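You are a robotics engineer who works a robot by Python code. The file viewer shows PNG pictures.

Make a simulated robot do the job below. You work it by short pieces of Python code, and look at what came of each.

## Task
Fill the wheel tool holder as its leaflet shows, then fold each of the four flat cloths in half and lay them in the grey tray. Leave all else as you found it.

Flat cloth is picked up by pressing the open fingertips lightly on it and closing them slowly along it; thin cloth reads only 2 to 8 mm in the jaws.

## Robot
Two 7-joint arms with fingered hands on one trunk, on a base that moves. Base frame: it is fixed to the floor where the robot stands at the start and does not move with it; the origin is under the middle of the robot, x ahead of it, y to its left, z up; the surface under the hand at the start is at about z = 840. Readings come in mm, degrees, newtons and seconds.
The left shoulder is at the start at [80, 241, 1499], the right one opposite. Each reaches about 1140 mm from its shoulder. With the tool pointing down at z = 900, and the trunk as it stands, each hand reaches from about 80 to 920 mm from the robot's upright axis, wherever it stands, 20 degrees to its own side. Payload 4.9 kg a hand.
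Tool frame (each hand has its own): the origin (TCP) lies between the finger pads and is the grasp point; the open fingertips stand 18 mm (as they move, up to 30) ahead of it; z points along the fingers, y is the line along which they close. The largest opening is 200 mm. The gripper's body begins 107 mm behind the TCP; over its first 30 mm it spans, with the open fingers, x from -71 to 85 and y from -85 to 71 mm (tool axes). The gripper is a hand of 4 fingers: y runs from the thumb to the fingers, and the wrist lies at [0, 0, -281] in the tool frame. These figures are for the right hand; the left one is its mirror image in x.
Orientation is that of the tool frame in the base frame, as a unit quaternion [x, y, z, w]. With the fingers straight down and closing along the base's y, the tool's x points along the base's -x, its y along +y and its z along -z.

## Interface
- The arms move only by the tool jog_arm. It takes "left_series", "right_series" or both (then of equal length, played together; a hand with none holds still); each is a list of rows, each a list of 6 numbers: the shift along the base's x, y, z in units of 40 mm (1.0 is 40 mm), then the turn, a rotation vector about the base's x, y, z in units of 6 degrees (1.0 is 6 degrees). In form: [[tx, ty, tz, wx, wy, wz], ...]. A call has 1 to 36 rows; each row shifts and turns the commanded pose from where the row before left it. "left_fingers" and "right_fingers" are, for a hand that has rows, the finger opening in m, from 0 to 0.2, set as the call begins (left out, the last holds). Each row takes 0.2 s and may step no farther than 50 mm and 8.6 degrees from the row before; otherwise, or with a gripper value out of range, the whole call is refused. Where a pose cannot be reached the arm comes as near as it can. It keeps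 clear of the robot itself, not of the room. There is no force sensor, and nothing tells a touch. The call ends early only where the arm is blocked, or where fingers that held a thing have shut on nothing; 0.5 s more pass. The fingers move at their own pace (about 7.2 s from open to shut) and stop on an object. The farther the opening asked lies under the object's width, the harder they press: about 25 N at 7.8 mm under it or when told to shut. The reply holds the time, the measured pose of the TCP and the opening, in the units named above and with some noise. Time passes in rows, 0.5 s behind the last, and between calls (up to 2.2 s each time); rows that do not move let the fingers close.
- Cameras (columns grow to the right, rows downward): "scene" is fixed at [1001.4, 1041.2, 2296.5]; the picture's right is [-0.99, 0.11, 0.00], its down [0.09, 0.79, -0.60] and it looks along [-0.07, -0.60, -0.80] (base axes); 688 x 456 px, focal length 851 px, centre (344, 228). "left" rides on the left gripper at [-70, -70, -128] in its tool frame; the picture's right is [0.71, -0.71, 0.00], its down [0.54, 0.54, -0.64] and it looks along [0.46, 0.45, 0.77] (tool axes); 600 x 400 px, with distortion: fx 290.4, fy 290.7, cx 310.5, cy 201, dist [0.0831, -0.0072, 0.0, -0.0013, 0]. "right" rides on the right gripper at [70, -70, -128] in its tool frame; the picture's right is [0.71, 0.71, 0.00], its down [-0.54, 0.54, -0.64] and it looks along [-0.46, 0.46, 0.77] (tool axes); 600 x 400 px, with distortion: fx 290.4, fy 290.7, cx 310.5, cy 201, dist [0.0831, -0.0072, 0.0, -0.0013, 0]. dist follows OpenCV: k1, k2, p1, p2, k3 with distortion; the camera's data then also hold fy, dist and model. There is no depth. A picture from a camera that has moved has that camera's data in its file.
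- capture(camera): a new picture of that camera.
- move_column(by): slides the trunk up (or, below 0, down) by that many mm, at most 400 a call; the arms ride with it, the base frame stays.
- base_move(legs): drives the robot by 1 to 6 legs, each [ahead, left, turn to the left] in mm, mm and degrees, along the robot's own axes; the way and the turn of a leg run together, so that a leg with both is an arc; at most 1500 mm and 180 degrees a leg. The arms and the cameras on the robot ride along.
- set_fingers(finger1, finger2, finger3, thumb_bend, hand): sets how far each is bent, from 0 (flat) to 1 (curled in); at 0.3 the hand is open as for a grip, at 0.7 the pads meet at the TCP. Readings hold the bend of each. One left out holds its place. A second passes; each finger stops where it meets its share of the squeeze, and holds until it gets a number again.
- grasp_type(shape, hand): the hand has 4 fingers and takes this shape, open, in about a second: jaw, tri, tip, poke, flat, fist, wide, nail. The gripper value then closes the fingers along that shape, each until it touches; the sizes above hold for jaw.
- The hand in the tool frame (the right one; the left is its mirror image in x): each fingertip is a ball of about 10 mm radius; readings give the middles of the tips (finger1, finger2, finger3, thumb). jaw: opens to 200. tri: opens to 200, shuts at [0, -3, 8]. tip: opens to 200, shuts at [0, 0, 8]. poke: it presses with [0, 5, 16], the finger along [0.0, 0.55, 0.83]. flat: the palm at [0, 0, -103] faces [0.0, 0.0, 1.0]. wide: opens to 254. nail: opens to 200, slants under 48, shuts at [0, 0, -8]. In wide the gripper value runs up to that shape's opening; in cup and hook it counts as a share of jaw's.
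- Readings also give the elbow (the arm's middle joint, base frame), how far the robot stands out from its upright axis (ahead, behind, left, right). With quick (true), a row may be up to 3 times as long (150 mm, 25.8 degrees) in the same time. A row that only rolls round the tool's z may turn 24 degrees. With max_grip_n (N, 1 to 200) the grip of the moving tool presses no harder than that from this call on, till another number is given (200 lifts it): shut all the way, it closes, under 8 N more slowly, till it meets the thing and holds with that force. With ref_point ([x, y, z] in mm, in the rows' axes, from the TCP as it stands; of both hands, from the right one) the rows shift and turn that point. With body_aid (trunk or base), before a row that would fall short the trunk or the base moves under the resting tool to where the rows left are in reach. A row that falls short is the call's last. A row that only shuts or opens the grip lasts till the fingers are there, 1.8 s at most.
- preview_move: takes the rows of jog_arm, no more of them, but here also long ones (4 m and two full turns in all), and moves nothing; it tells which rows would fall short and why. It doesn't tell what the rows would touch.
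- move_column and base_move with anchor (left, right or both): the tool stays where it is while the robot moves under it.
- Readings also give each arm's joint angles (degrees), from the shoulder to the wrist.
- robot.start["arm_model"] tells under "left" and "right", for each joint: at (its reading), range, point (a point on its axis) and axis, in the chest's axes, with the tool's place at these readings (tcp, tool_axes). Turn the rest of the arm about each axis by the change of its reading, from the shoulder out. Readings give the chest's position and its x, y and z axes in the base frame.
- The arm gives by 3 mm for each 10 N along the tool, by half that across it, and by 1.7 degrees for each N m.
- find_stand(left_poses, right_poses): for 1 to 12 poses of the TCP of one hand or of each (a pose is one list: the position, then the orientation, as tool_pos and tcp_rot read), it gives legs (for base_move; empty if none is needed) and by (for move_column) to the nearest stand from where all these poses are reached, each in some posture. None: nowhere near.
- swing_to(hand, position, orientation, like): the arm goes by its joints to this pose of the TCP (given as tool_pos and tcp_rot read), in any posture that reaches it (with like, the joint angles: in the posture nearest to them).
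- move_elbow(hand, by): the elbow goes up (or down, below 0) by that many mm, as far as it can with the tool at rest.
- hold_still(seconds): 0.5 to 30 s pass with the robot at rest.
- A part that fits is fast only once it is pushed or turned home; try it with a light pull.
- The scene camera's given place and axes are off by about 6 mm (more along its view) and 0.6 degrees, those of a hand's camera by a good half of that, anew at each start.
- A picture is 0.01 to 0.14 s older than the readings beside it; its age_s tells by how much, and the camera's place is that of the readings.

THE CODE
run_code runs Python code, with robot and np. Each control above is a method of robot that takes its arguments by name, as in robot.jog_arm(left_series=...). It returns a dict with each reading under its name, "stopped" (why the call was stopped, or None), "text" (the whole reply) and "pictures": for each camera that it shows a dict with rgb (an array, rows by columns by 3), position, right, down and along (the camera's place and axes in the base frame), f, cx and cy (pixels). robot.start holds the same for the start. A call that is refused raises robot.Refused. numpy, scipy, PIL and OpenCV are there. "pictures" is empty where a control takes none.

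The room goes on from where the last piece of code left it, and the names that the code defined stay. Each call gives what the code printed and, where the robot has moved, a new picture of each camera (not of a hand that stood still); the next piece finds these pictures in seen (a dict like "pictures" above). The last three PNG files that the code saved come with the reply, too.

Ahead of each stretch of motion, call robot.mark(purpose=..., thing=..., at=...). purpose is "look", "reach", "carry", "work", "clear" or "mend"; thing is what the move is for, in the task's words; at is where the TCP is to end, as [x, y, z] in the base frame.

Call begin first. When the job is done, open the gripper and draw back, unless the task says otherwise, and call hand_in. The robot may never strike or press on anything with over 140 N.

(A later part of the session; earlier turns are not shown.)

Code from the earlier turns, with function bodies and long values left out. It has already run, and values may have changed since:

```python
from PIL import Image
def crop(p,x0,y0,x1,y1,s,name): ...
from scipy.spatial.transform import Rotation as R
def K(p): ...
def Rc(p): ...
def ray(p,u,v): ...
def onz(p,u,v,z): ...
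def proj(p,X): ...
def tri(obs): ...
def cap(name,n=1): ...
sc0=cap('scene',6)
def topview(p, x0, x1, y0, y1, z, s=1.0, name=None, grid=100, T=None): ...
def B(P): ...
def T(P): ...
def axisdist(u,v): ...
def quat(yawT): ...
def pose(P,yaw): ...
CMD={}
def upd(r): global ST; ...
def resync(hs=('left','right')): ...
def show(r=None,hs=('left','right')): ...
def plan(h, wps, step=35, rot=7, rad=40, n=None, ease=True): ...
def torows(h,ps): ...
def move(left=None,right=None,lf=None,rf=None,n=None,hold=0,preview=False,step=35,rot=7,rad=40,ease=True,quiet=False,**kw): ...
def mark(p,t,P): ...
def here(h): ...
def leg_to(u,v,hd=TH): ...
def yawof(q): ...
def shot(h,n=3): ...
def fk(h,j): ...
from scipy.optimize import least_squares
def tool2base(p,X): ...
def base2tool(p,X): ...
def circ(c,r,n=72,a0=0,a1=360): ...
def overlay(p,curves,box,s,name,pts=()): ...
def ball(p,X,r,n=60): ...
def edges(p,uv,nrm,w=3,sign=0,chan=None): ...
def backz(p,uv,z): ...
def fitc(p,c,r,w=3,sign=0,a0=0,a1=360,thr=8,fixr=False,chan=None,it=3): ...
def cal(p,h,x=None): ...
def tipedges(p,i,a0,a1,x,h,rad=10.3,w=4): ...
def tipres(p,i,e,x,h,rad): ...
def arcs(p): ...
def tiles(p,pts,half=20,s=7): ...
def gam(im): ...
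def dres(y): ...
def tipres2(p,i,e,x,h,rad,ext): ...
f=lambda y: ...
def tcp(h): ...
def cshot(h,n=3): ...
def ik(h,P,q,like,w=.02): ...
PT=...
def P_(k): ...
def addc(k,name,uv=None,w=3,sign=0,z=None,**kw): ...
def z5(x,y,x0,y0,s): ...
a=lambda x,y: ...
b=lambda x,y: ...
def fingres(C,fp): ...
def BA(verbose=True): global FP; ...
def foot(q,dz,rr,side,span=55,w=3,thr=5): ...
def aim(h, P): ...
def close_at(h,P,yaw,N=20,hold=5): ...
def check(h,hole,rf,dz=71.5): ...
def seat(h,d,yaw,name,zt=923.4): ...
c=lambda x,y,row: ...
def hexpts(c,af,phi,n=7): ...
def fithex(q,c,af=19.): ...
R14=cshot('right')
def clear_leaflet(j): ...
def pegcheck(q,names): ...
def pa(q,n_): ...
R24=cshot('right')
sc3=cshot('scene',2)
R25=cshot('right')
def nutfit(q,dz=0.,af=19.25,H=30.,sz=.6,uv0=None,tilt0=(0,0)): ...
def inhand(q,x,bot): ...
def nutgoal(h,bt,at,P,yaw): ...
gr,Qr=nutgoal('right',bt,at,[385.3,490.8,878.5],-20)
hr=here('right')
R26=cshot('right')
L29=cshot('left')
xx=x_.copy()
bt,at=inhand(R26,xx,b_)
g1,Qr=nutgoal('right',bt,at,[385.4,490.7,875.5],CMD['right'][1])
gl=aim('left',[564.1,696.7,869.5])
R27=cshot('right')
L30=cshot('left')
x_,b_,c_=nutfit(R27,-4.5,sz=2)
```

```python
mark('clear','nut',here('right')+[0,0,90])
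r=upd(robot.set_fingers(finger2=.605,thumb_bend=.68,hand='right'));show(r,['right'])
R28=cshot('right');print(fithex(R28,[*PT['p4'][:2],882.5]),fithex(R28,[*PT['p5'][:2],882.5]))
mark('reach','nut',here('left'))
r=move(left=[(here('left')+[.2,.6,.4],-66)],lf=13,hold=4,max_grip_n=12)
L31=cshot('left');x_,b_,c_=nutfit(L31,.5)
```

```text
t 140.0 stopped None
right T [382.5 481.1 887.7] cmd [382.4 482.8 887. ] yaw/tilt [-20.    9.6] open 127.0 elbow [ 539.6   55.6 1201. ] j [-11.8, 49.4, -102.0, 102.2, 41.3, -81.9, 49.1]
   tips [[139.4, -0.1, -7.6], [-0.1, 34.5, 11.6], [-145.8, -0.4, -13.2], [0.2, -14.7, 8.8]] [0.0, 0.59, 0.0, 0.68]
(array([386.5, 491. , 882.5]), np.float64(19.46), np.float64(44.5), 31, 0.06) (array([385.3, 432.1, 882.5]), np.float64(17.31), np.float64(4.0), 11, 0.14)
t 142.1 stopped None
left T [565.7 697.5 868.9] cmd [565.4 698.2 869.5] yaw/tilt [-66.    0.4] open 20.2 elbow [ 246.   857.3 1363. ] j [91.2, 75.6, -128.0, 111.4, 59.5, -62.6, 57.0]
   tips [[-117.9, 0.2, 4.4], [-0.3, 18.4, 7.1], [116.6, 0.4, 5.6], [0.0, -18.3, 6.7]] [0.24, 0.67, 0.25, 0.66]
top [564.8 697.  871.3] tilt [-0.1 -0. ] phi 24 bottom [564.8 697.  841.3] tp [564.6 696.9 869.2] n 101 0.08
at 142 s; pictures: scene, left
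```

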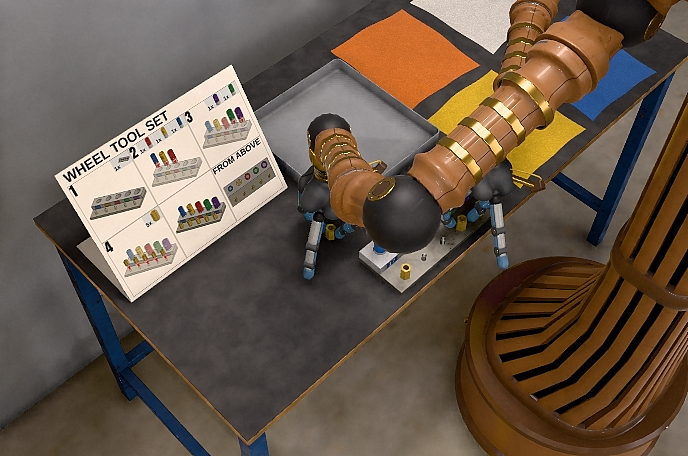

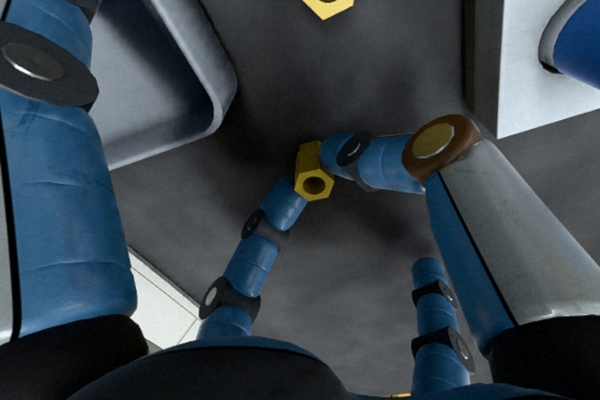

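```python
bt,at=inhand(L31,x_,b_)
gl,Ql=nutgoal('left',bt,at,[384.6,606.3,878],-163);hl,hr=here('left'),here('right')
pl=[([hl[0],hl[1],965],-75),([420,705,965],-150),([gl[0],gl[1],950],Ql),(gl,Ql)]
pr=[([hr[0],hr[1],975],None),([560,360,1000],-53)]
move(left=pl,right=pr,preview=True,rad=22,step=22,rot=8)
```

```text
23 every row is in reach
left fingertips at the last pose, as now bent (base frame): [[619.0, 138.0, 900.0], [705.0, 55.0, 899.0], [812.0, 3.0, 901.0], [726.0, 85.0, 899.0]]
right fingertips at the last pose, as now bent (base frame): [[664.0, -85.0, 1009.0], [661.0, -230.0, 992.0], [589.0, -362.0, 1013.0], [613.0, -217.0, 992.0]]
at 142 s; pictures: scene
```

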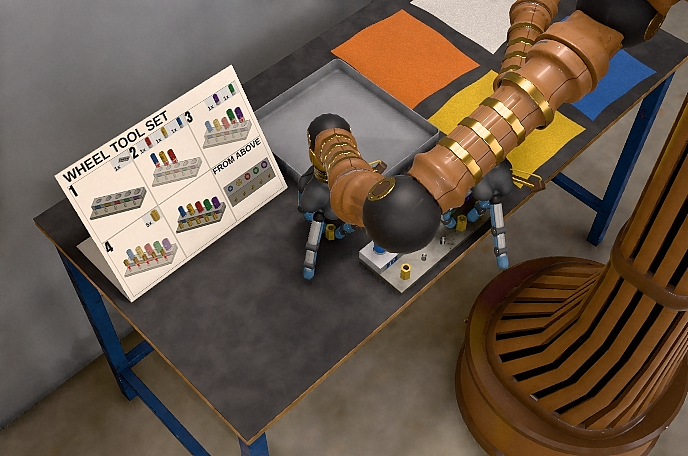

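```python
pl[0]=([hl[0],hl[1],965],-68)
mark('carry','nut',gl)
r=move(left=pl,right=pr,rad=22,step=22,rot=8)
R29=cshot('right');L32=cshot('left')
x_,b_,c_=nutfit(L32,2);pegcheck(L32,['p2','p3']);print(PT['p2'])
Image.fromarray(gam(overlay(L32,[c_,circ([*PT['p2'][:2],853.5],5,24)],(255,100,365,220),6.5,None))).save('a.png')
```

```text
t 147.4 stopped None
left T [385.6 607.  906. ] cmd [385.2 607.8 906.2] yaw/tilt [-162.9    0.2] open 20.2 elbow [ 155.1  866.1 1415. ] j [101.8, 83.6, -146.7, 137.6, 37.9, -61.6, -19.3]
   tips [[-116.2, 0.8, 6.3], [-0.3, 18.4, 7.1], [116.3, -0.3, 5.7], [0.0, -18.3, 6.7]] [0.26, 0.67, 0.26, 0.66]
right T [ 561.   358.3 1000.1] cmd [ 560.  360. 1000.] yaw/tilt [-53.1   0.2] open 127.2 elbow [ 586.2  -57.  1236. ] j [7.2, 54.2, -91.3, 108.4, 55.3, -99.3, 61.6]
   tips [[139.4, -0.1, -7.6], [-0.4, 34.9, 9.7], [-145.8, -0.4, -13.2], [0.2, -14.7, 8.8]] [0.0, 0.6, 0.0, 0.68]
top [384.7 606.5 908.5] tilt [-0.2 -0.3] phi 47 bottom [384.9 606.4 878.5] tp [384.6 606.7 906.4] n 93 0.12
  base p2 [ 0.2 -0.6] 84 0.07
  base p3 [ 0.2 -0.8] 90 0.06
[384.4 606.4 872.4]
at 147 s; pictures: scene, right, left, a.png
```

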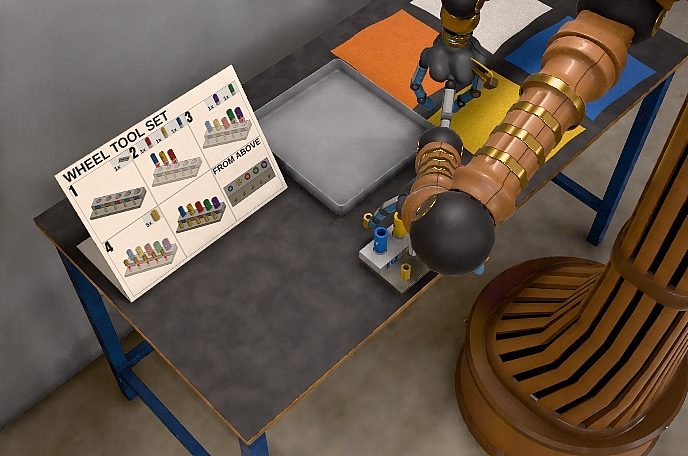

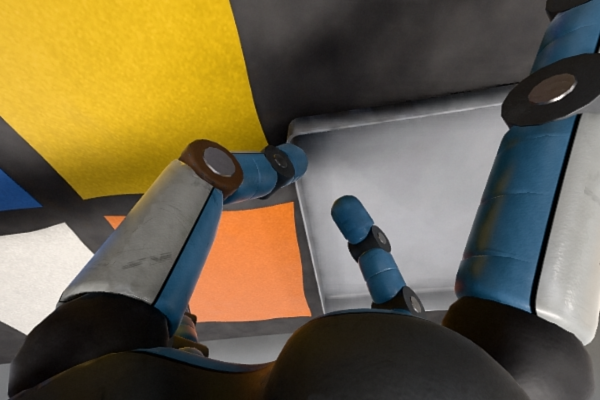

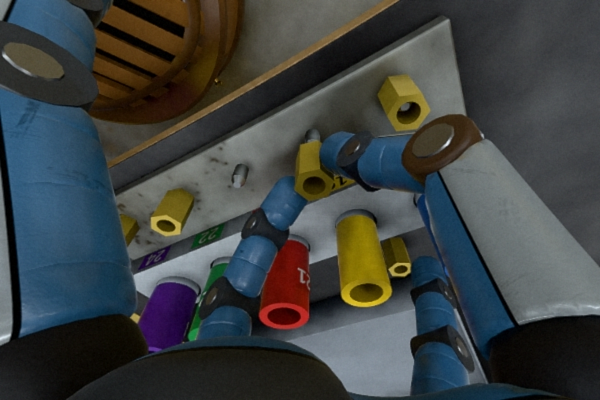

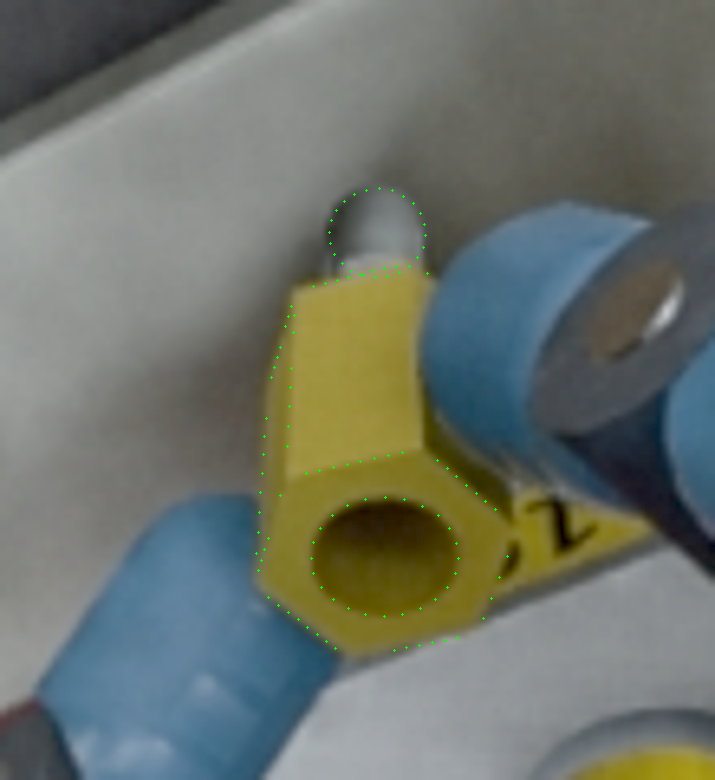

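```python
g=here('left')+[-.1,-.3,0];mark('carry','nut',g+[0,0,-24.5])
r=move(left=[(g+[0,0,-24.5],None)],step=5,quiet=True)
L33=cshot('left');x_,b_,c_=nutfit(L33,2)
if b_[2]<855.5:
    mark('clear','nut',g+[0,0,60])
    r=move(left=[(here('left'),None)],lf=28,hold=2)
    L34=cshot('left');print(fithex(L34,[*PT['p2'][:2],882.5]))
```

```text
top [384.2 605.7 884.1] tilt [ 0.1 -0.3] phi 47 bottom [384.3 605.8 854.1] tp [383.8 606.  882.3] n 99 0.13
t 150.9 stopped None
left T [385.1 606.7 881.2] cmd [385.1 607.5 881.7] yaw/tilt [-162.9    0.6] open 29.2 elbow [ 131.1  853.2 1379. ] j [105.3, 78.9, -147.0, 134.7, 35.9, -63.4, -23.4]
   tips [[-144.4, -1.1, -11.5], [-0.9, 22.4, 8.0], [145.8, -0.1, -12.9], [0.1, -23.9, 8.8]] [0.0, 0.65, 0.0, 0.64]
(array([385.3, 605.7, 882.5]), np.float64(19.63), np.float64(46.1), 30, 0.08)
at 151 s; pictures: scene, left
```

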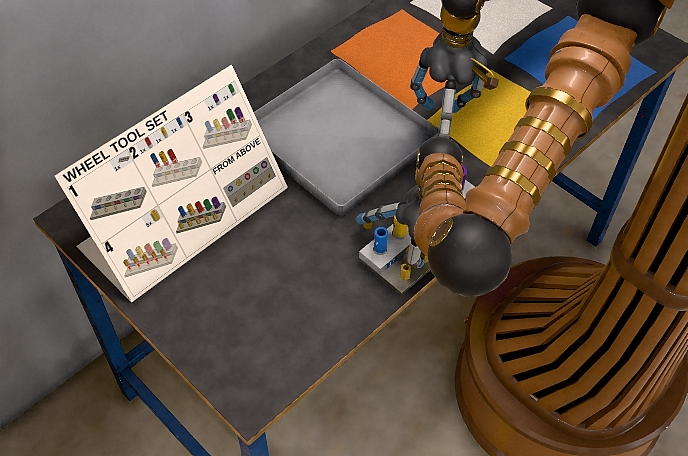

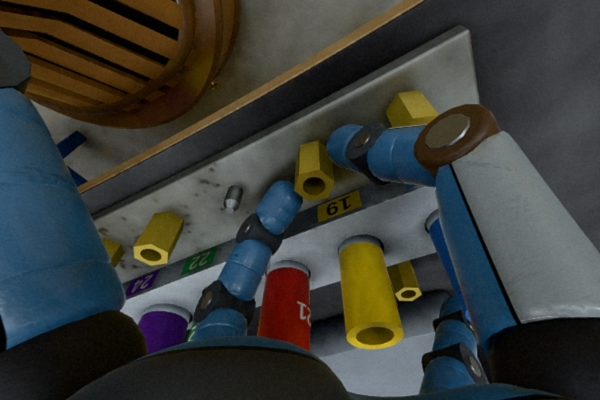

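```python
def intool(q,uv,axis,val):
    o=base2tool(q,q['position']);d=R.from_quat(q['tq']).inv().apply(ray(q,*uv));return o+d*(val-o[axis])/d[axis]
for w in (11,13):
    print(w,'right open32: mid',intool(R24,(186,139),0,w),'outer',intool(R24,(146,133),0,w),intool(R24,(165,117),0,w),'dist',intool(R24,(262,146),0,w))
crop(R24,100,90,340,230,6,'a.png')
```

```text
11 right open32: mid [ 11.  -67.6 -46.7] outer [ 11.  -76.8 -55.7] [ 11.  -76.  -43.4] dist [ 11.  -40.7 -16.9]
13 right open32: mid [ 13.  -67.7 -49.6] outer [ 13.  -76.6 -58.3] [ 13.  -75.8 -46.3] dist [ 13.  -41.7 -20.7]
at 151 s; pictures: a.png
```

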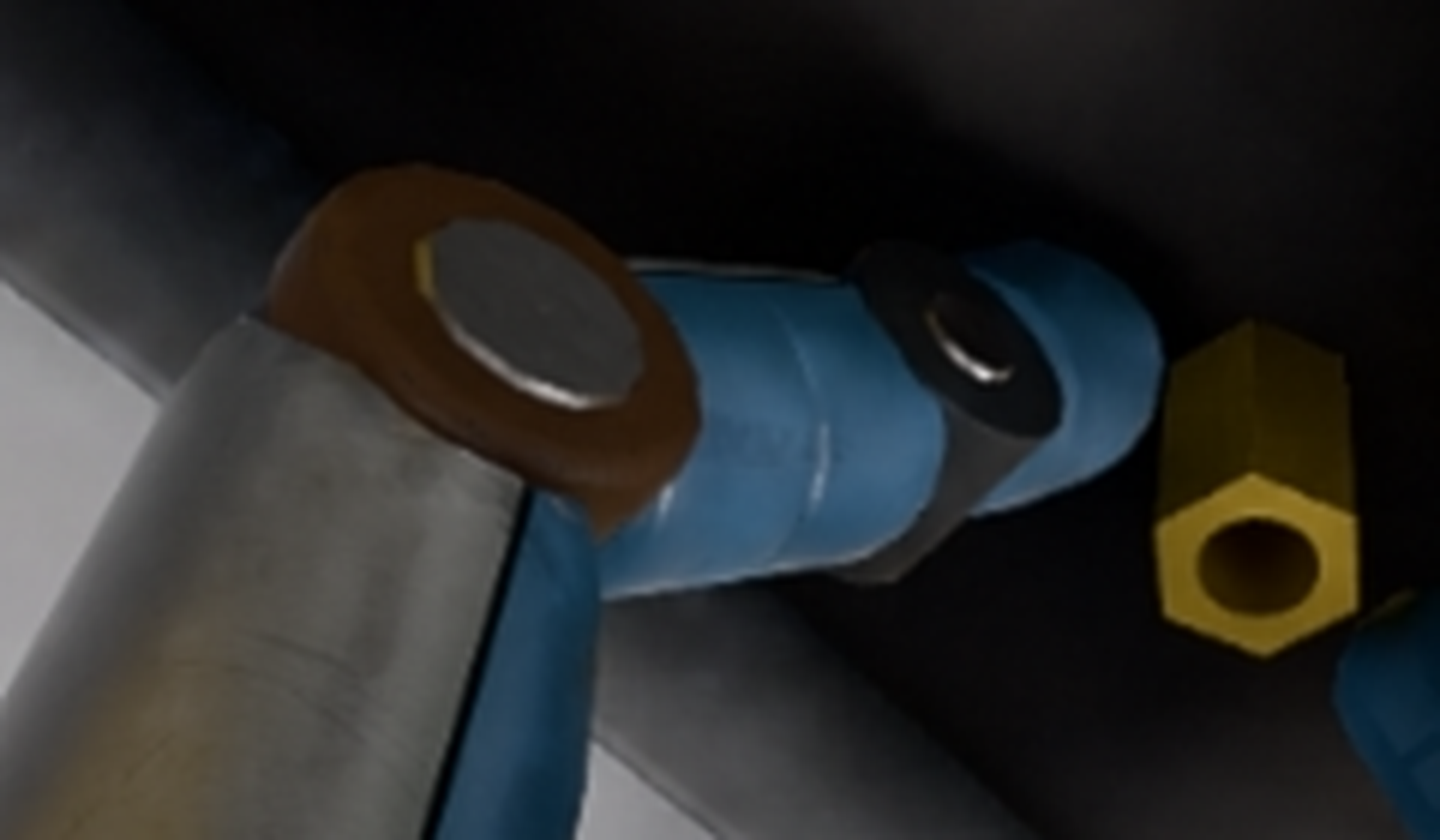

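```python
hl=here('left');gr=aim('right',[531.6,619.3,915])
pl=[([hl[0],hl[1],952],None),([400,700,975],-160),([480,880,990],-150)]
pr=[([560,420,1000],-54),([gr[0],gr[1],985],-55),(gr,-55)]
mark('reach','nut',gr)
# the left leaves first; the right follows in the same call
N=24;PL=plan('left',pl,n=15,rad=22,step=28);PR=plan('right',pr,n=17,rad=30,step=25)
PL+= [PL[-1]]*(N-15);PR=[CMD['right']]*(N-17)+PR
def run(PL=None,PR=None,lf=None,rf=None,preview=False,quiet=False,**kw):
    a={}
    if PL is not None:a['left_series']=torows('left',PL)
    if PR is not None:a['right_series']=torows('right',PR)
    if preview: print(robot.preview_move(**a)['text']);return
    if lf is not None:a['left_fingers']=lf/1000
    if rf is not None:a['right_fingers']=rf/1000
    r=upd(robot.jog_arm(**a,**kw));hs=[]
    if PL is not None:CMD['left']=PL[-1];hs.append('left')
    if PR is not None:CMD['right']=PR[-1];hs.append('right')
    if r['stopped']: print(r['text']);resync(hs)
    if not quiet: show(r,hs)
    return r
run(PL,PR,preview=True)
r=run(PL,PR,rf=31)
R30=cshot('right');print(fithex(R30,PT['n2']),T(R30['tp']))
```

```text
every row is in reach
left fingertips at the last pose, as now bent (base frame): [[854.0, 218.0, 1001.0], [980.0, 142.0, 982.0], [1123.0, 108.0, 1003.0], [997.0, 185.0, 982.0]]
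right fingertips at the last pose, as now bent (base frame): [[857.0, 97.0, 923.0], [849.0, -48.0, 906.0], [773.0, -177.0, 928.0], [801.0, -33.0, 906.0]]
t 156.2 stopped None
left T [480.1 879.4 989.8] cmd [480. 880. 990.] yaw/tilt [-149.9    0.2] open 29.7 elbow [ 181.4  872.2 1566. ] j [99.2, 102.4, -133.3, 110.5, 87.1, -45.1, -52.2]
   tips [[-145.9, 0.2, -12.9], [0.1, 24.0, 8.5], [145.8, -0.1, -12.9], [0.1, -23.9, 8.8]] [0.0, 0.65, 0.0, 0.64]
right T [531.7 619.5 914.6] cmd [530.9 620.9 914.3] yaw/tilt [-55.    0.1] open 28.3 elbow [ 511.8  206.7 1274. ] j [-35.7, 58.8, -78.5, 58.1, 57.4, -82.4, 57.8]
   tips [[143.6, -0.4, -11.0], [0.1, 25.2, 8.9], [-145.8, -0.4, -13.2], [-1.1, -25.5, 9.1]] [0.0, 0.64, 0.0, 0.64]
(array([531.8, 619.4, 869.7]), np.float64(19.43), np.float64(31.4), 42, 0.07) [531.7 619.6 914.6]
at 156 s; pictures: scene, right, left
```

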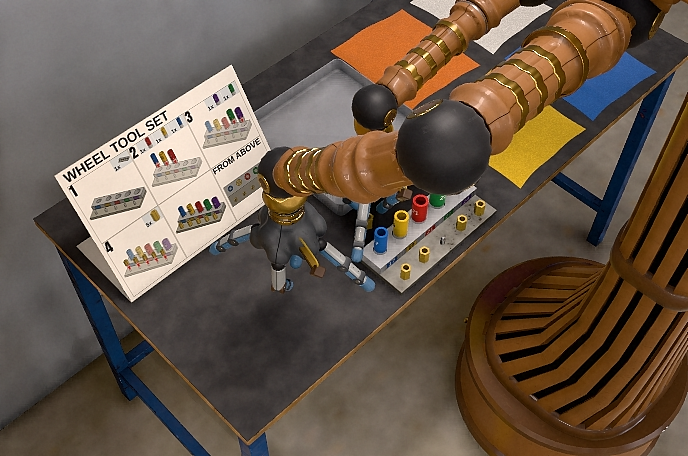

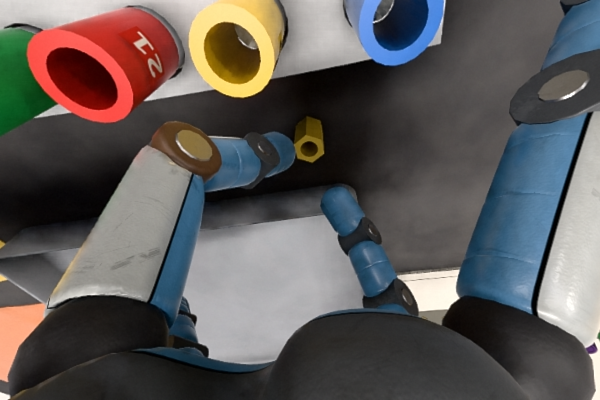

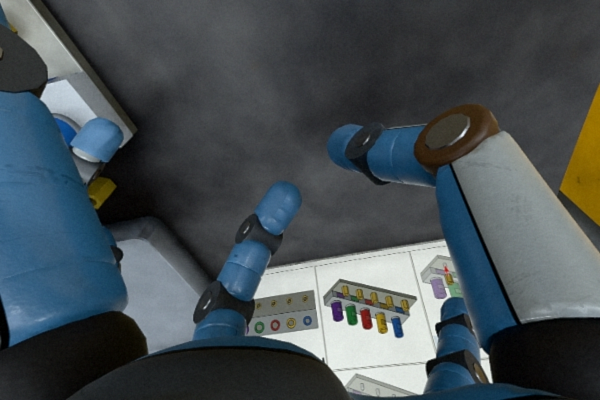

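```python
g=aim('right',[531.8,619.4,870.5]);mark('reach','nut',g)
r=move(right=[(g+[0,0,22],-53.8),(g,-53.8)],step=10,quiet=True)
R31=cshot('right');c_,*_=fithex(R31,PT['n2']);d=c_-T(R31['tp']);print(d)
assert np.abs(d[:2]).max()<2
r=move(right=[(here('right')+[d[0],d[1],0],None)],rf=13,hold=3,max_grip_n=12)
R32=cshot('right');x_,b_,c_=nutfit(R32,.5)
```

```text
[-0.  -0.1 -1.2]
t 159.9 stopped None
right T [531.9 619.9 870.6] cmd [531.  620.6 870.2] yaw/tilt [-54.    0.1] open 19.1 elbow [ 492.8  216.5 1261. ] j [-38.7, 56.9, -77.9, 51.2, 56.7, -78.1, 53.7]
   tips [[119.5, -0.4, 5.0], [-0.4, 17.1, 7.5], [-123.8, 0.6, 2.8], [-0.4, -17.1, 6.8]] [0.24, 0.68, 0.19, 0.66]
top [531.4 620.8 871.9] tilt [-0.5 -0.4] phi 15 bottom [531.6 620.5 841.9] tp [532.  620.1 870.6] n 97 0.08
at 160 s; pictures: scene, right
```

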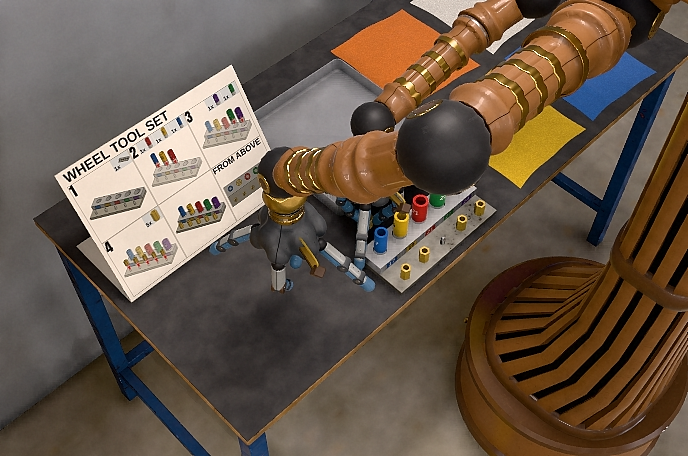

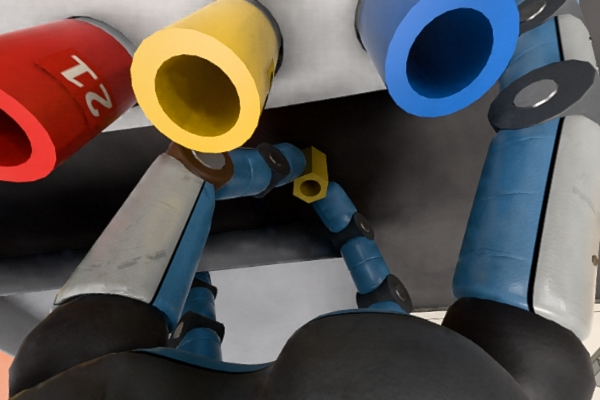

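```python
bt,at=inhand(R32,x_,b_)
gr,Qr=nutgoal('right',bt,at,[385.1,548.8,878],-17);hr=here('right')
mark('carry','nut',gr)
r=move(right=[([hr[0],hr[1],982],None),([gr[0],gr[1],982],Qr),(gr,Qr)],rad=22,step=24)
R33=cshot('right');x_,b_,c_=nutfit(R33,1.3);pegcheck(R33,['p3']);print(PT['p3'])
Image.fromarray(gam(overlay(R33,[c_,circ([*PT['p3'][:2],853.5],5,24)],(255,100,365,220),6.5,None))).save('a.png')
```

```text
t 163.7 stopped None
right T [385.6 548.  906.6] cmd [385.  549.2 906.3] yaw/tilt [-16.8   0.5] open 18.9 elbow [ 523.   156.1 1239. ] j [-28.1, 54.7, -90.8, 84.9, 55.1, -86.3, 41.2]
   tips [[115.3, -0.5, 6.4], [0.3, 16.8, 6.2], [-126.8, -0.1, 2.2], [-0.4, -17.1, 6.8]] [0.26, 0.68, 0.17, 0.66]
top [384.  548.3 907.8] tilt [-0.6 -0. ] phi 54 bottom [384.  548.  877.8] tp [385.5 548.1 906.5] n 97 0.09
  base p3 [0.8 0.8] 84 0.03
[384.7 548.4 872.4]
at 164 s; pictures: scene, right, a.png
```

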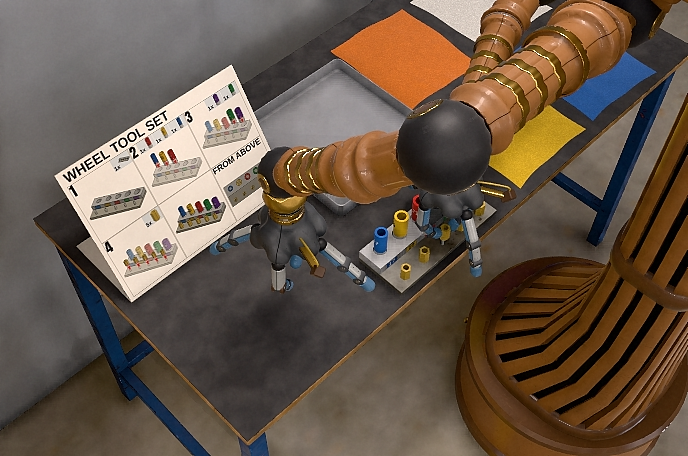

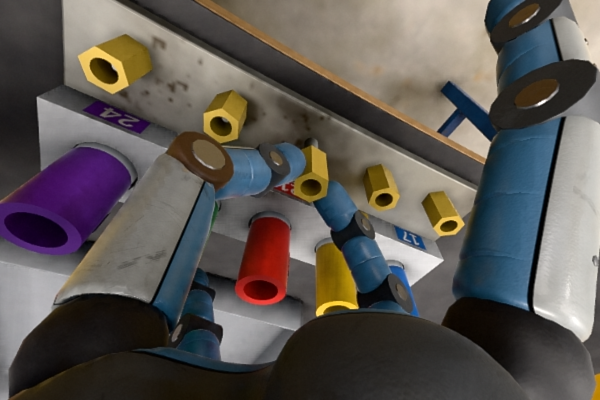

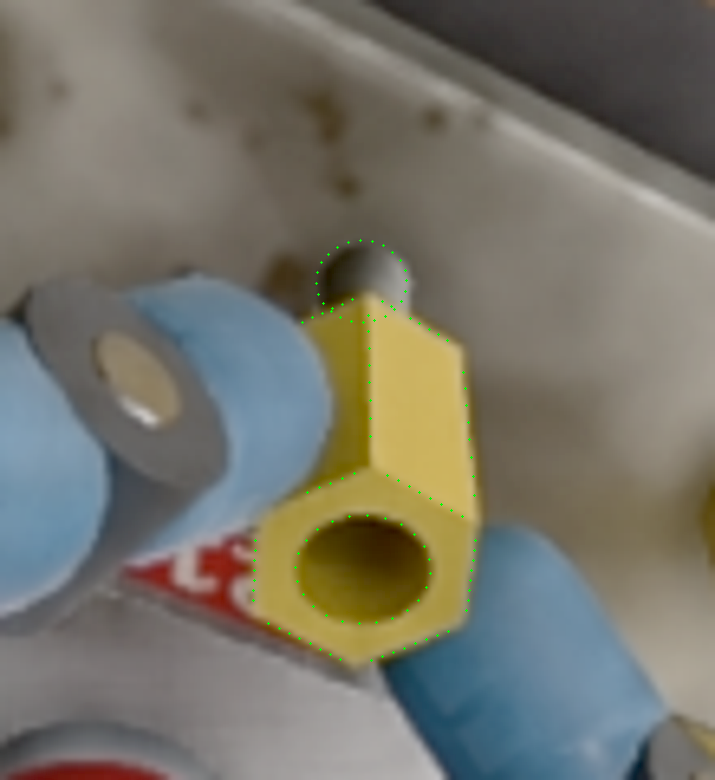

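```python
g=here('right')+[1.1,.8,0];mark('carry','nut',g+[0,0,-24])
r=move(right=[(g+[0,0,-2.5],None),(g+[0,0,-24],None)],step=5,rad=1,quiet=True)
R34=cshot('right');x_,b_,c_=nutfit(R34,1.3)
if b_[2]<855.5:
    mark('clear','nut',g+[0,0,60])
    r=move(right=[(here('right'),None)],rf=28,hold=2)
    R35=cshot('right');print(fithex(R35,[*PT['p3'][:2],882.5]))
for p in ('p1','p2','p4','p5'): print(p,fithex(R33,[*PT[p][:2],882.5]),PT[p])
```

```text
top [385.4 548.9 884.3] tilt [-0.5 -0.2] phi 54 bottom [385.5 548.6 854.3] tp [386.8 548.7 883. ] n 97 0.07
t 167.1 stopped None
right T [386.9 548.7 883.4] cmd [386.1 550.  882.3] yaw/tilt [-16.8   0.3] open 28.1 elbow [ 516.   155.3 1230. ] j [-28.6, 53.3, -91.2, 82.4, 53.8, -84.3, 39.9]
   tips [[142.5, 0.0, -12.1], [-0.8, 23.0, 8.0], [-145.2, 0.1, -12.5], [-0.5, -24.3, 8.5]] [0.0, 0.65, 0.0, 0.64]
(array([386.6, 549.3, 882.5]), np.float64(19.45), np.float64(52.6), 35, 0.05)
p1 (array([383.6, 665.5, 882.5]), np.float64(19.58), np.float64(38.7), 42, 0.08) [384.1 664.5 872.4]
p2 (array([385.8, 607.6, 882.5]), np.float64(19.39), np.float64(48.5), 33, 0.07) [384.4 606.4 872.4]
p4 (array([386.3, 490.4, 882.5]), np.float64(19.33), np.float64(44.9), 42, 0.06) [385.  490.4 872.4]
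p5 (array([385.7, 431.7, 882.5]), np.float64(19.33), np.float64(52.6), 42, 0.03) [385.3 432.3 872.4]
at 167 s; pictures: scene, right
```

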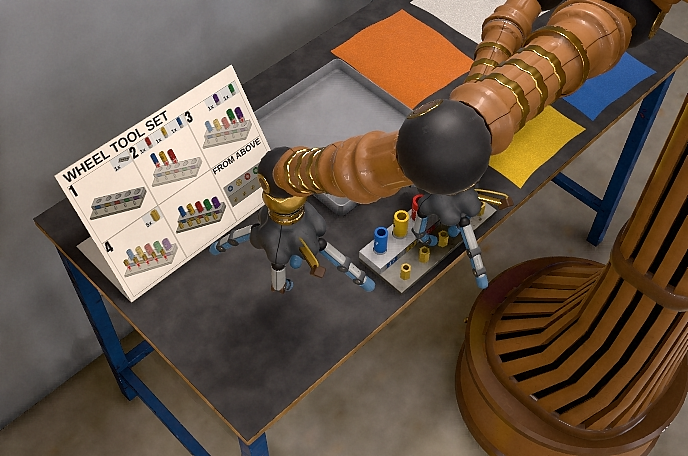

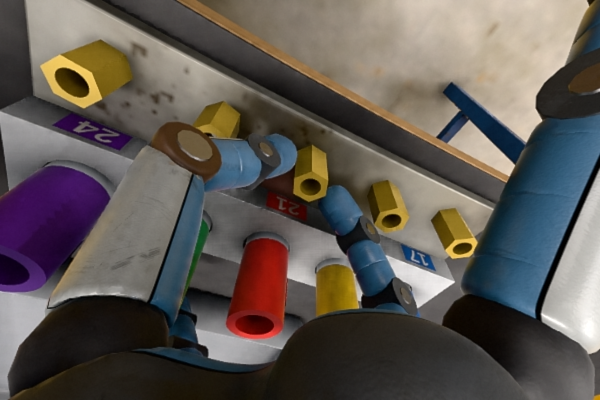

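```python
sc4=cshot('scene',4)
def tv(p,z=841.5,s=1.6): return topview(p,330,1050,-330,400,z,s,None,T=B,grid=50)
a_=tv(cal(sc0,'scene'));b_=tv(sc4);c_=tv(cal(sc3['raw'],'scene'))
Image.fromarray(a_).save('a.png');Image.fromarray(b_).save('b.png');Image.fromarray(tv(cal(R14,'right'))).save('c.png')
```

```text
at 167 s; pictures: a.png, b.png, c.png
```

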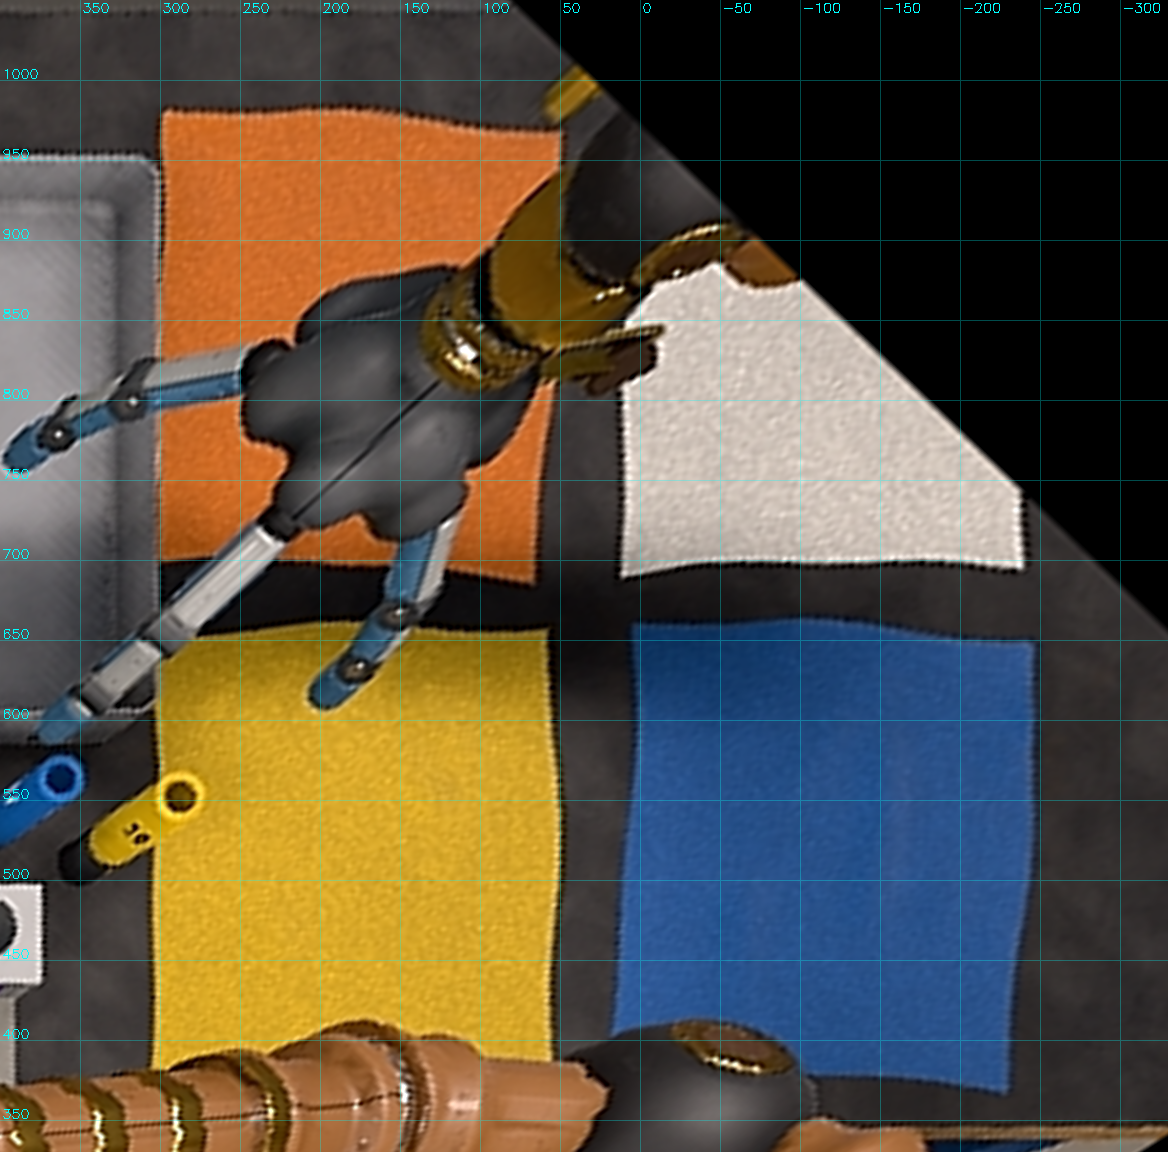

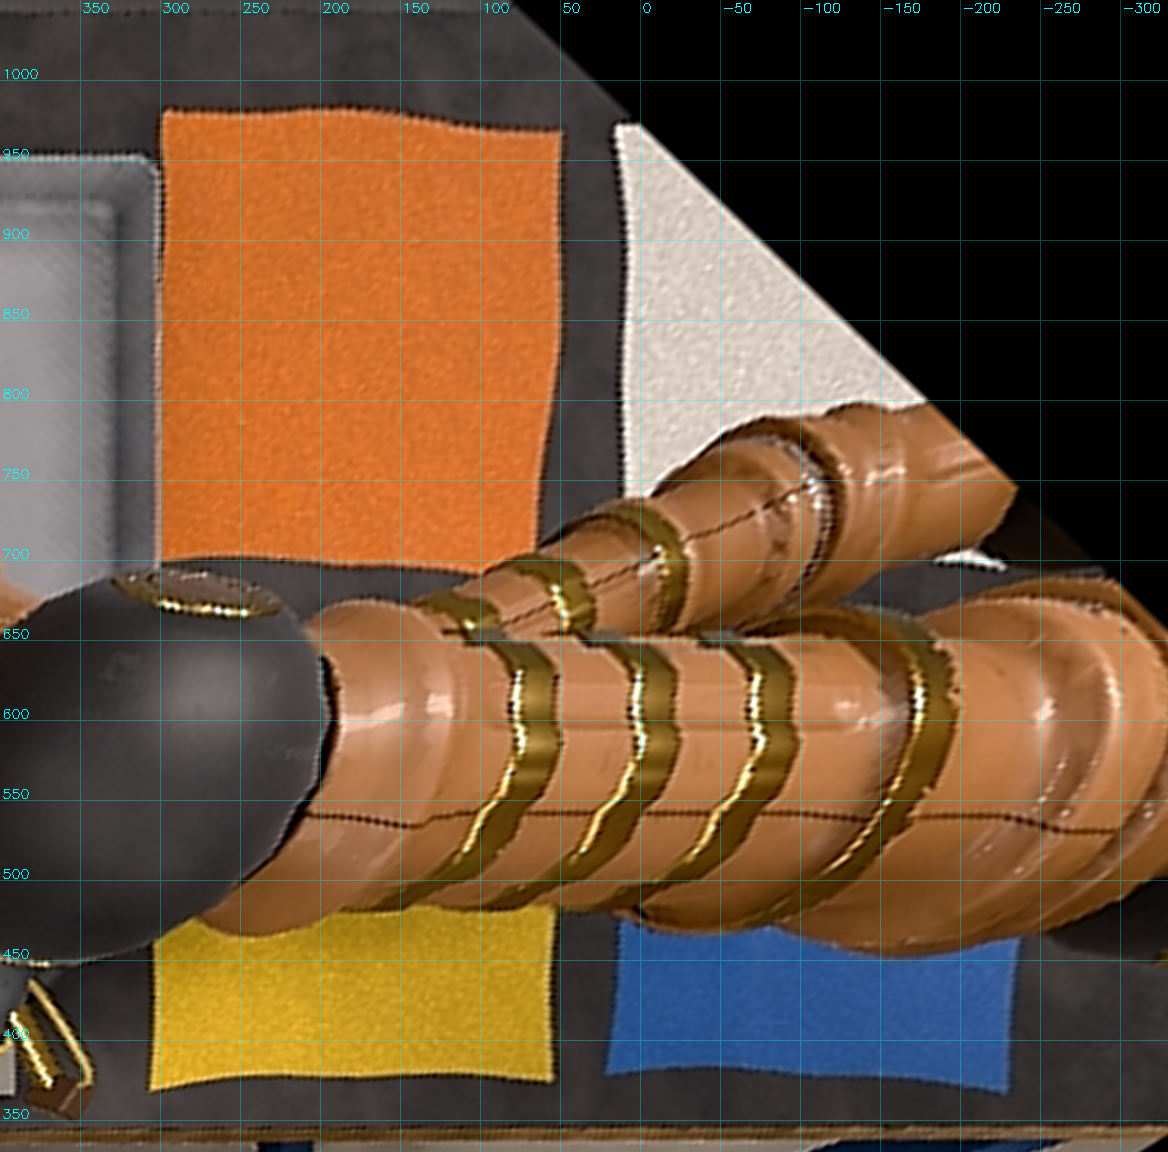

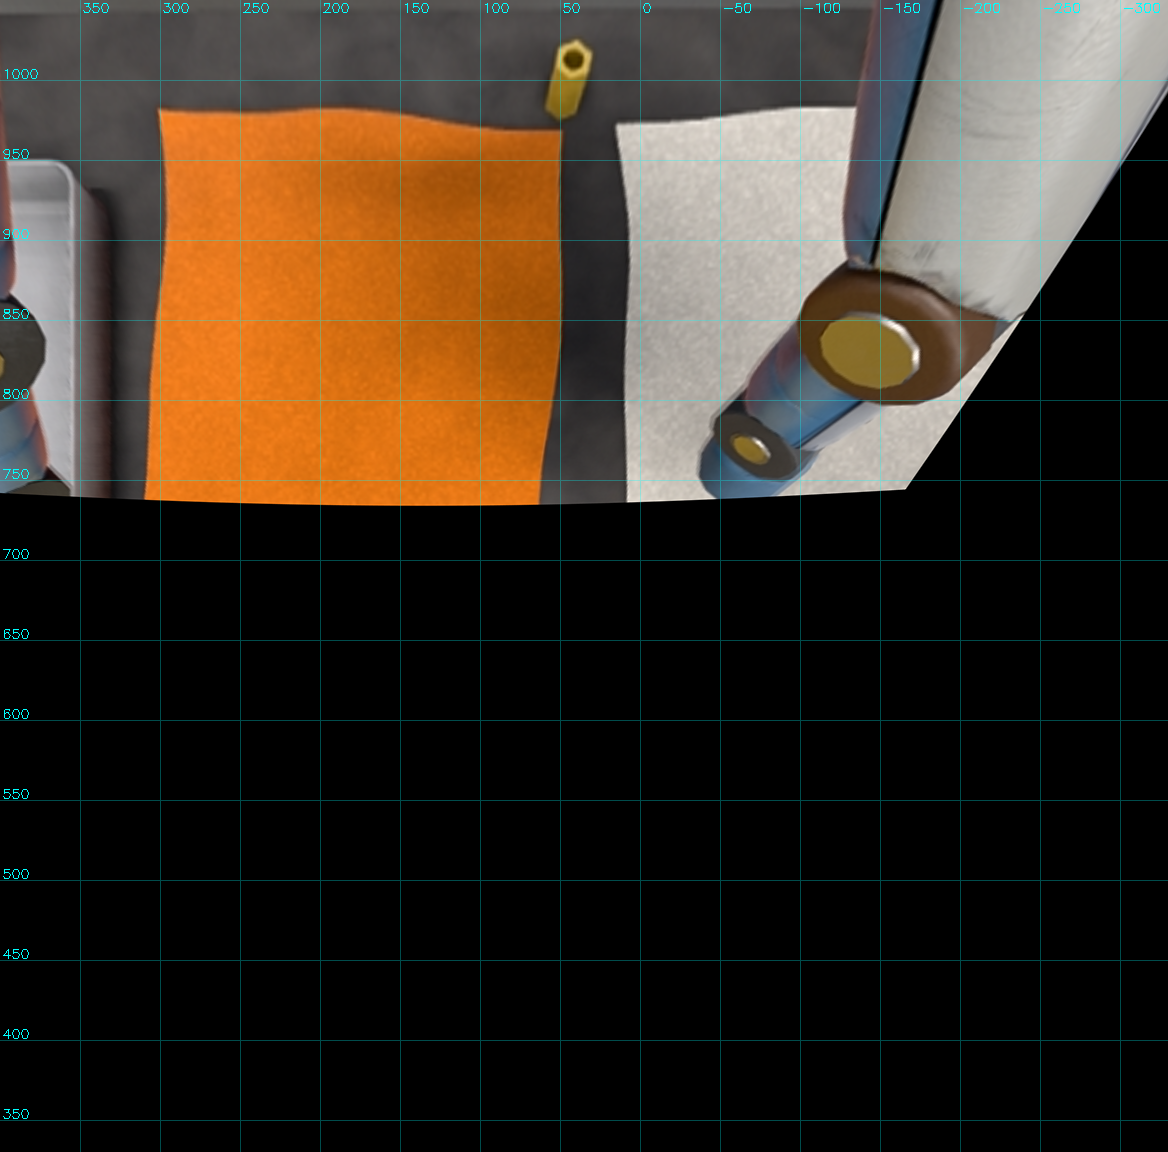

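```python
def fline(r):
    if r>130: return np.array([[57,-112],[99,-63],[126,-32],[144,-11.]])
    f=lambda a:np.interp(r,[10,39.4,110,117],a)
    return np.array([[57,-112],[f([57,73.6,94,97]),f([-44,-49,-57,-59])],[f([34,58.7,108,113]),f([-8.5,-10.6,-18,-20])],[r,8 if r<=110 else 6]])
def hand_pts(h,rp,ri):
    P=[];Rr=[]
    for d,r in (((0,1),rp),((0,-1),rp),((1,0),ri[0]),((-1,0),ri[1])):
        L=fline(r)
        for k in range(3):
            for t in np.linspace(0,1,6):
                a=L[k]+(L[k+1]-L[k])*t;P.append([d[0]*a[0],d[1]*a[0],a[1]]);Rr.append(12 if k<2 else 11)
    for z,rr in ((-140,58),(-170,50),(-210,45),(-245,48),(-281,52)): P.append([0,0,z]);Rr.append(rr)
    s=-1 if h=='left' else 1
    for t,rr in ((0,22),(.35,14),(.7,14)): P.append([s*(76-50*t),-76+50*t,-136-70*t]);Rr.append(rr)
    return np.array(P),np.array(Rr)
def boxd(X,lo,hi): return np.linalg.norm(np.maximum(0,np.maximum(np.array(lo)-X,X-np.array(hi))),axis=1)
def obst(X,Rr):
    o={}
    o['holder']=np.minimum(boxd(X,[364,398,840],[484,700,884]),boxd(X,[436,414,840],[474,680,933]))
    o['tray']=np.min([boxd(X,[584,330,840],[588,649,880]),boxd(X,[918,330,840],[922,649,880]),boxd(X,[584,330,840],[922,334,880]),boxd(X,[584,645,840],[922,649,880])],0)
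    A=np.array([724,840.]);D=np.array([879,1103.])-A;t=np.clip(((X[:,[0,2]]-A)@D)/(D@D),0,1)
    o['leaflet']=np.hypot(np.linalg.norm(X[:,[0,2]]-A-t[:,None]*D,axis=1),np.maximum(0,677-X[:,1]))-2
    o['column']=np.hypot(X[:,0]-140,X[:,1]-193)-115
    return {k:(v-Rr).min() for k,v in o.items()}
def clearance(PL,PR,rp=35,ri=(144,144),ril=None):
    out={}
    for i,(a,b) in enumerate(zip(PL,PR)):
        W={}
        for h,(p,q) in (('left',a),('right',b)):
            P,Rr=hand_pts(h,rp,ril if(h=='left' and ril) else ri);W[h]=(T(q.apply(P)+p),Rr)
            for k,v in obst(*W[h]).items():
                if v<out.get(h[0]+'_'+k,(1e9,))[0]: out[h[0]+'_'+k]=(round(v),i)
        d=(np.linalg.norm(W['left'][0][:,None]-W['right'][0][None],axis=2)-W['left'][1][:,None]-W['right'][1][None]).min()
        if d<out.get('hands',(1e9,))[0]: out['hands']=(round(d),i)
    print({k:v for k,v in out.items() if v[0]<60})
def both(pl,pr,dl=0,dr=0,**k):
    kk={a:b for a,b in k.items() if a in('step','rot','rad')}
    nl=plan('left',pl,**kk);nr=plan('right',pr,**kk)
    if dl==0 and dr==0: nl=nr=max(nl,nr)
    N=max(nl+dl,nr+dr);PL=[CMD['left']]*dl+plan('left',pl,n=nl,**kk);PR=[CMD['right']]*dr+plan('right',pr,n=nr,**kk)
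    return PL+[PL[-1]]*(N-len(PL)),PR+[PR[-1]]*(N-len(PR))
hr=here('right')
pr=[([hr[0],hr[1],985],None),([700,200,990],70),([829,78,940],99)]
pl=[([690,560,1000],-100),([840,400,975],-81),([840,278,940],-81)]
PL,PR=both(pl,pr,dl=7,step=38,rot=8.4,rad=30);print(len(PL));clearance(PL,PR,rp=30);run(PL,PR,preview=True)
```

```text
29
{'l_tray': (52, 26), 'l_leaflet': (53, 20), 'r_holder': (-8, 0), 'r_tray': (54, 0), 'hands': (18, 28)}
every row is in reach
left fingertips at the last pose, as now bent (base frame): [[636.0, -598.0, 953.0], [753.0, -508.0, 932.0], [835.0, -385.0, 954.0], [718.0, -475.0, 932.0]]
right fingertips at the last pose, as now bent (base frame): [[474.0, -713.0, 953.0], [556.0, -591.0, 933.0], [671.0, -501.0, 953.0], [589.0, -624.0, 933.0]]
at 167 s; pictures: scene
```

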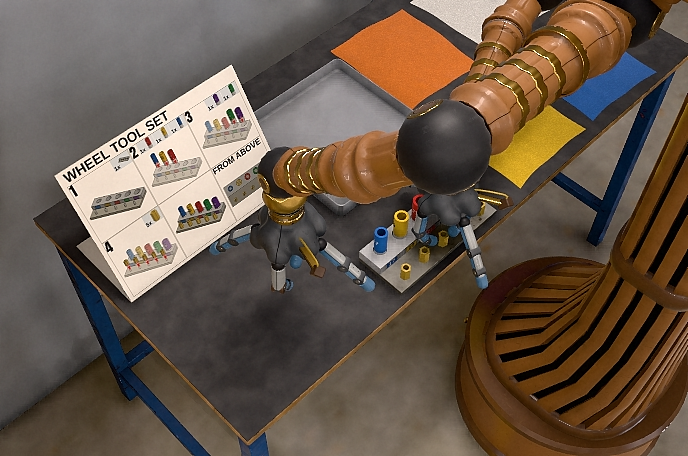

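```python
mark('reach','orange cloth',[840,278,940])
r=run(PL,PR,lf=50)
L35=cshot('left');R36=cshot('right')
Image.fromarray(np.hstack([topview(p,660,1020,0,360,841.5,2,None,T=B,grid=50) for p in (L35,R36)])).save('a.png')
```

```text
t 174.1 stopped None
left T [840.1 276.3 939.8] cmd [840. 278. 940.] yaw/tilt [-81.2   0.2] open 50.4 elbow [ 623.5  596.6 1384. ] j [27.7, 77.1, -111.0, 85.5, 77.8, -68.4, 71.4]
   tips [[-145.9, 0.2, -12.9], [0.9, 34.3, 7.9], [145.8, -0.1, -12.9], [0.8, -35.3, 8.9]] [0.0, 0.6, 0.0, 0.6]
right T [830.6  76.9 940.7] cmd [829.  78. 940.] yaw/tilt [98.8  0.1] open 28.1 elbow [ 615.  -239.4 1394. ] j [30.3, 78.6, -113.1, 88.4, 78.1, -66.9, -126.0]
   tips [[145.5, -0.3, -13.8], [-0.8, 23.0, 8.0], [-145.6, 0.5, -12.9], [-0.5, -24.3, 8.5]] [0.0, 0.65, 0.0, 0.64]
at 174 s; pictures: scene, right, left, a.png
```

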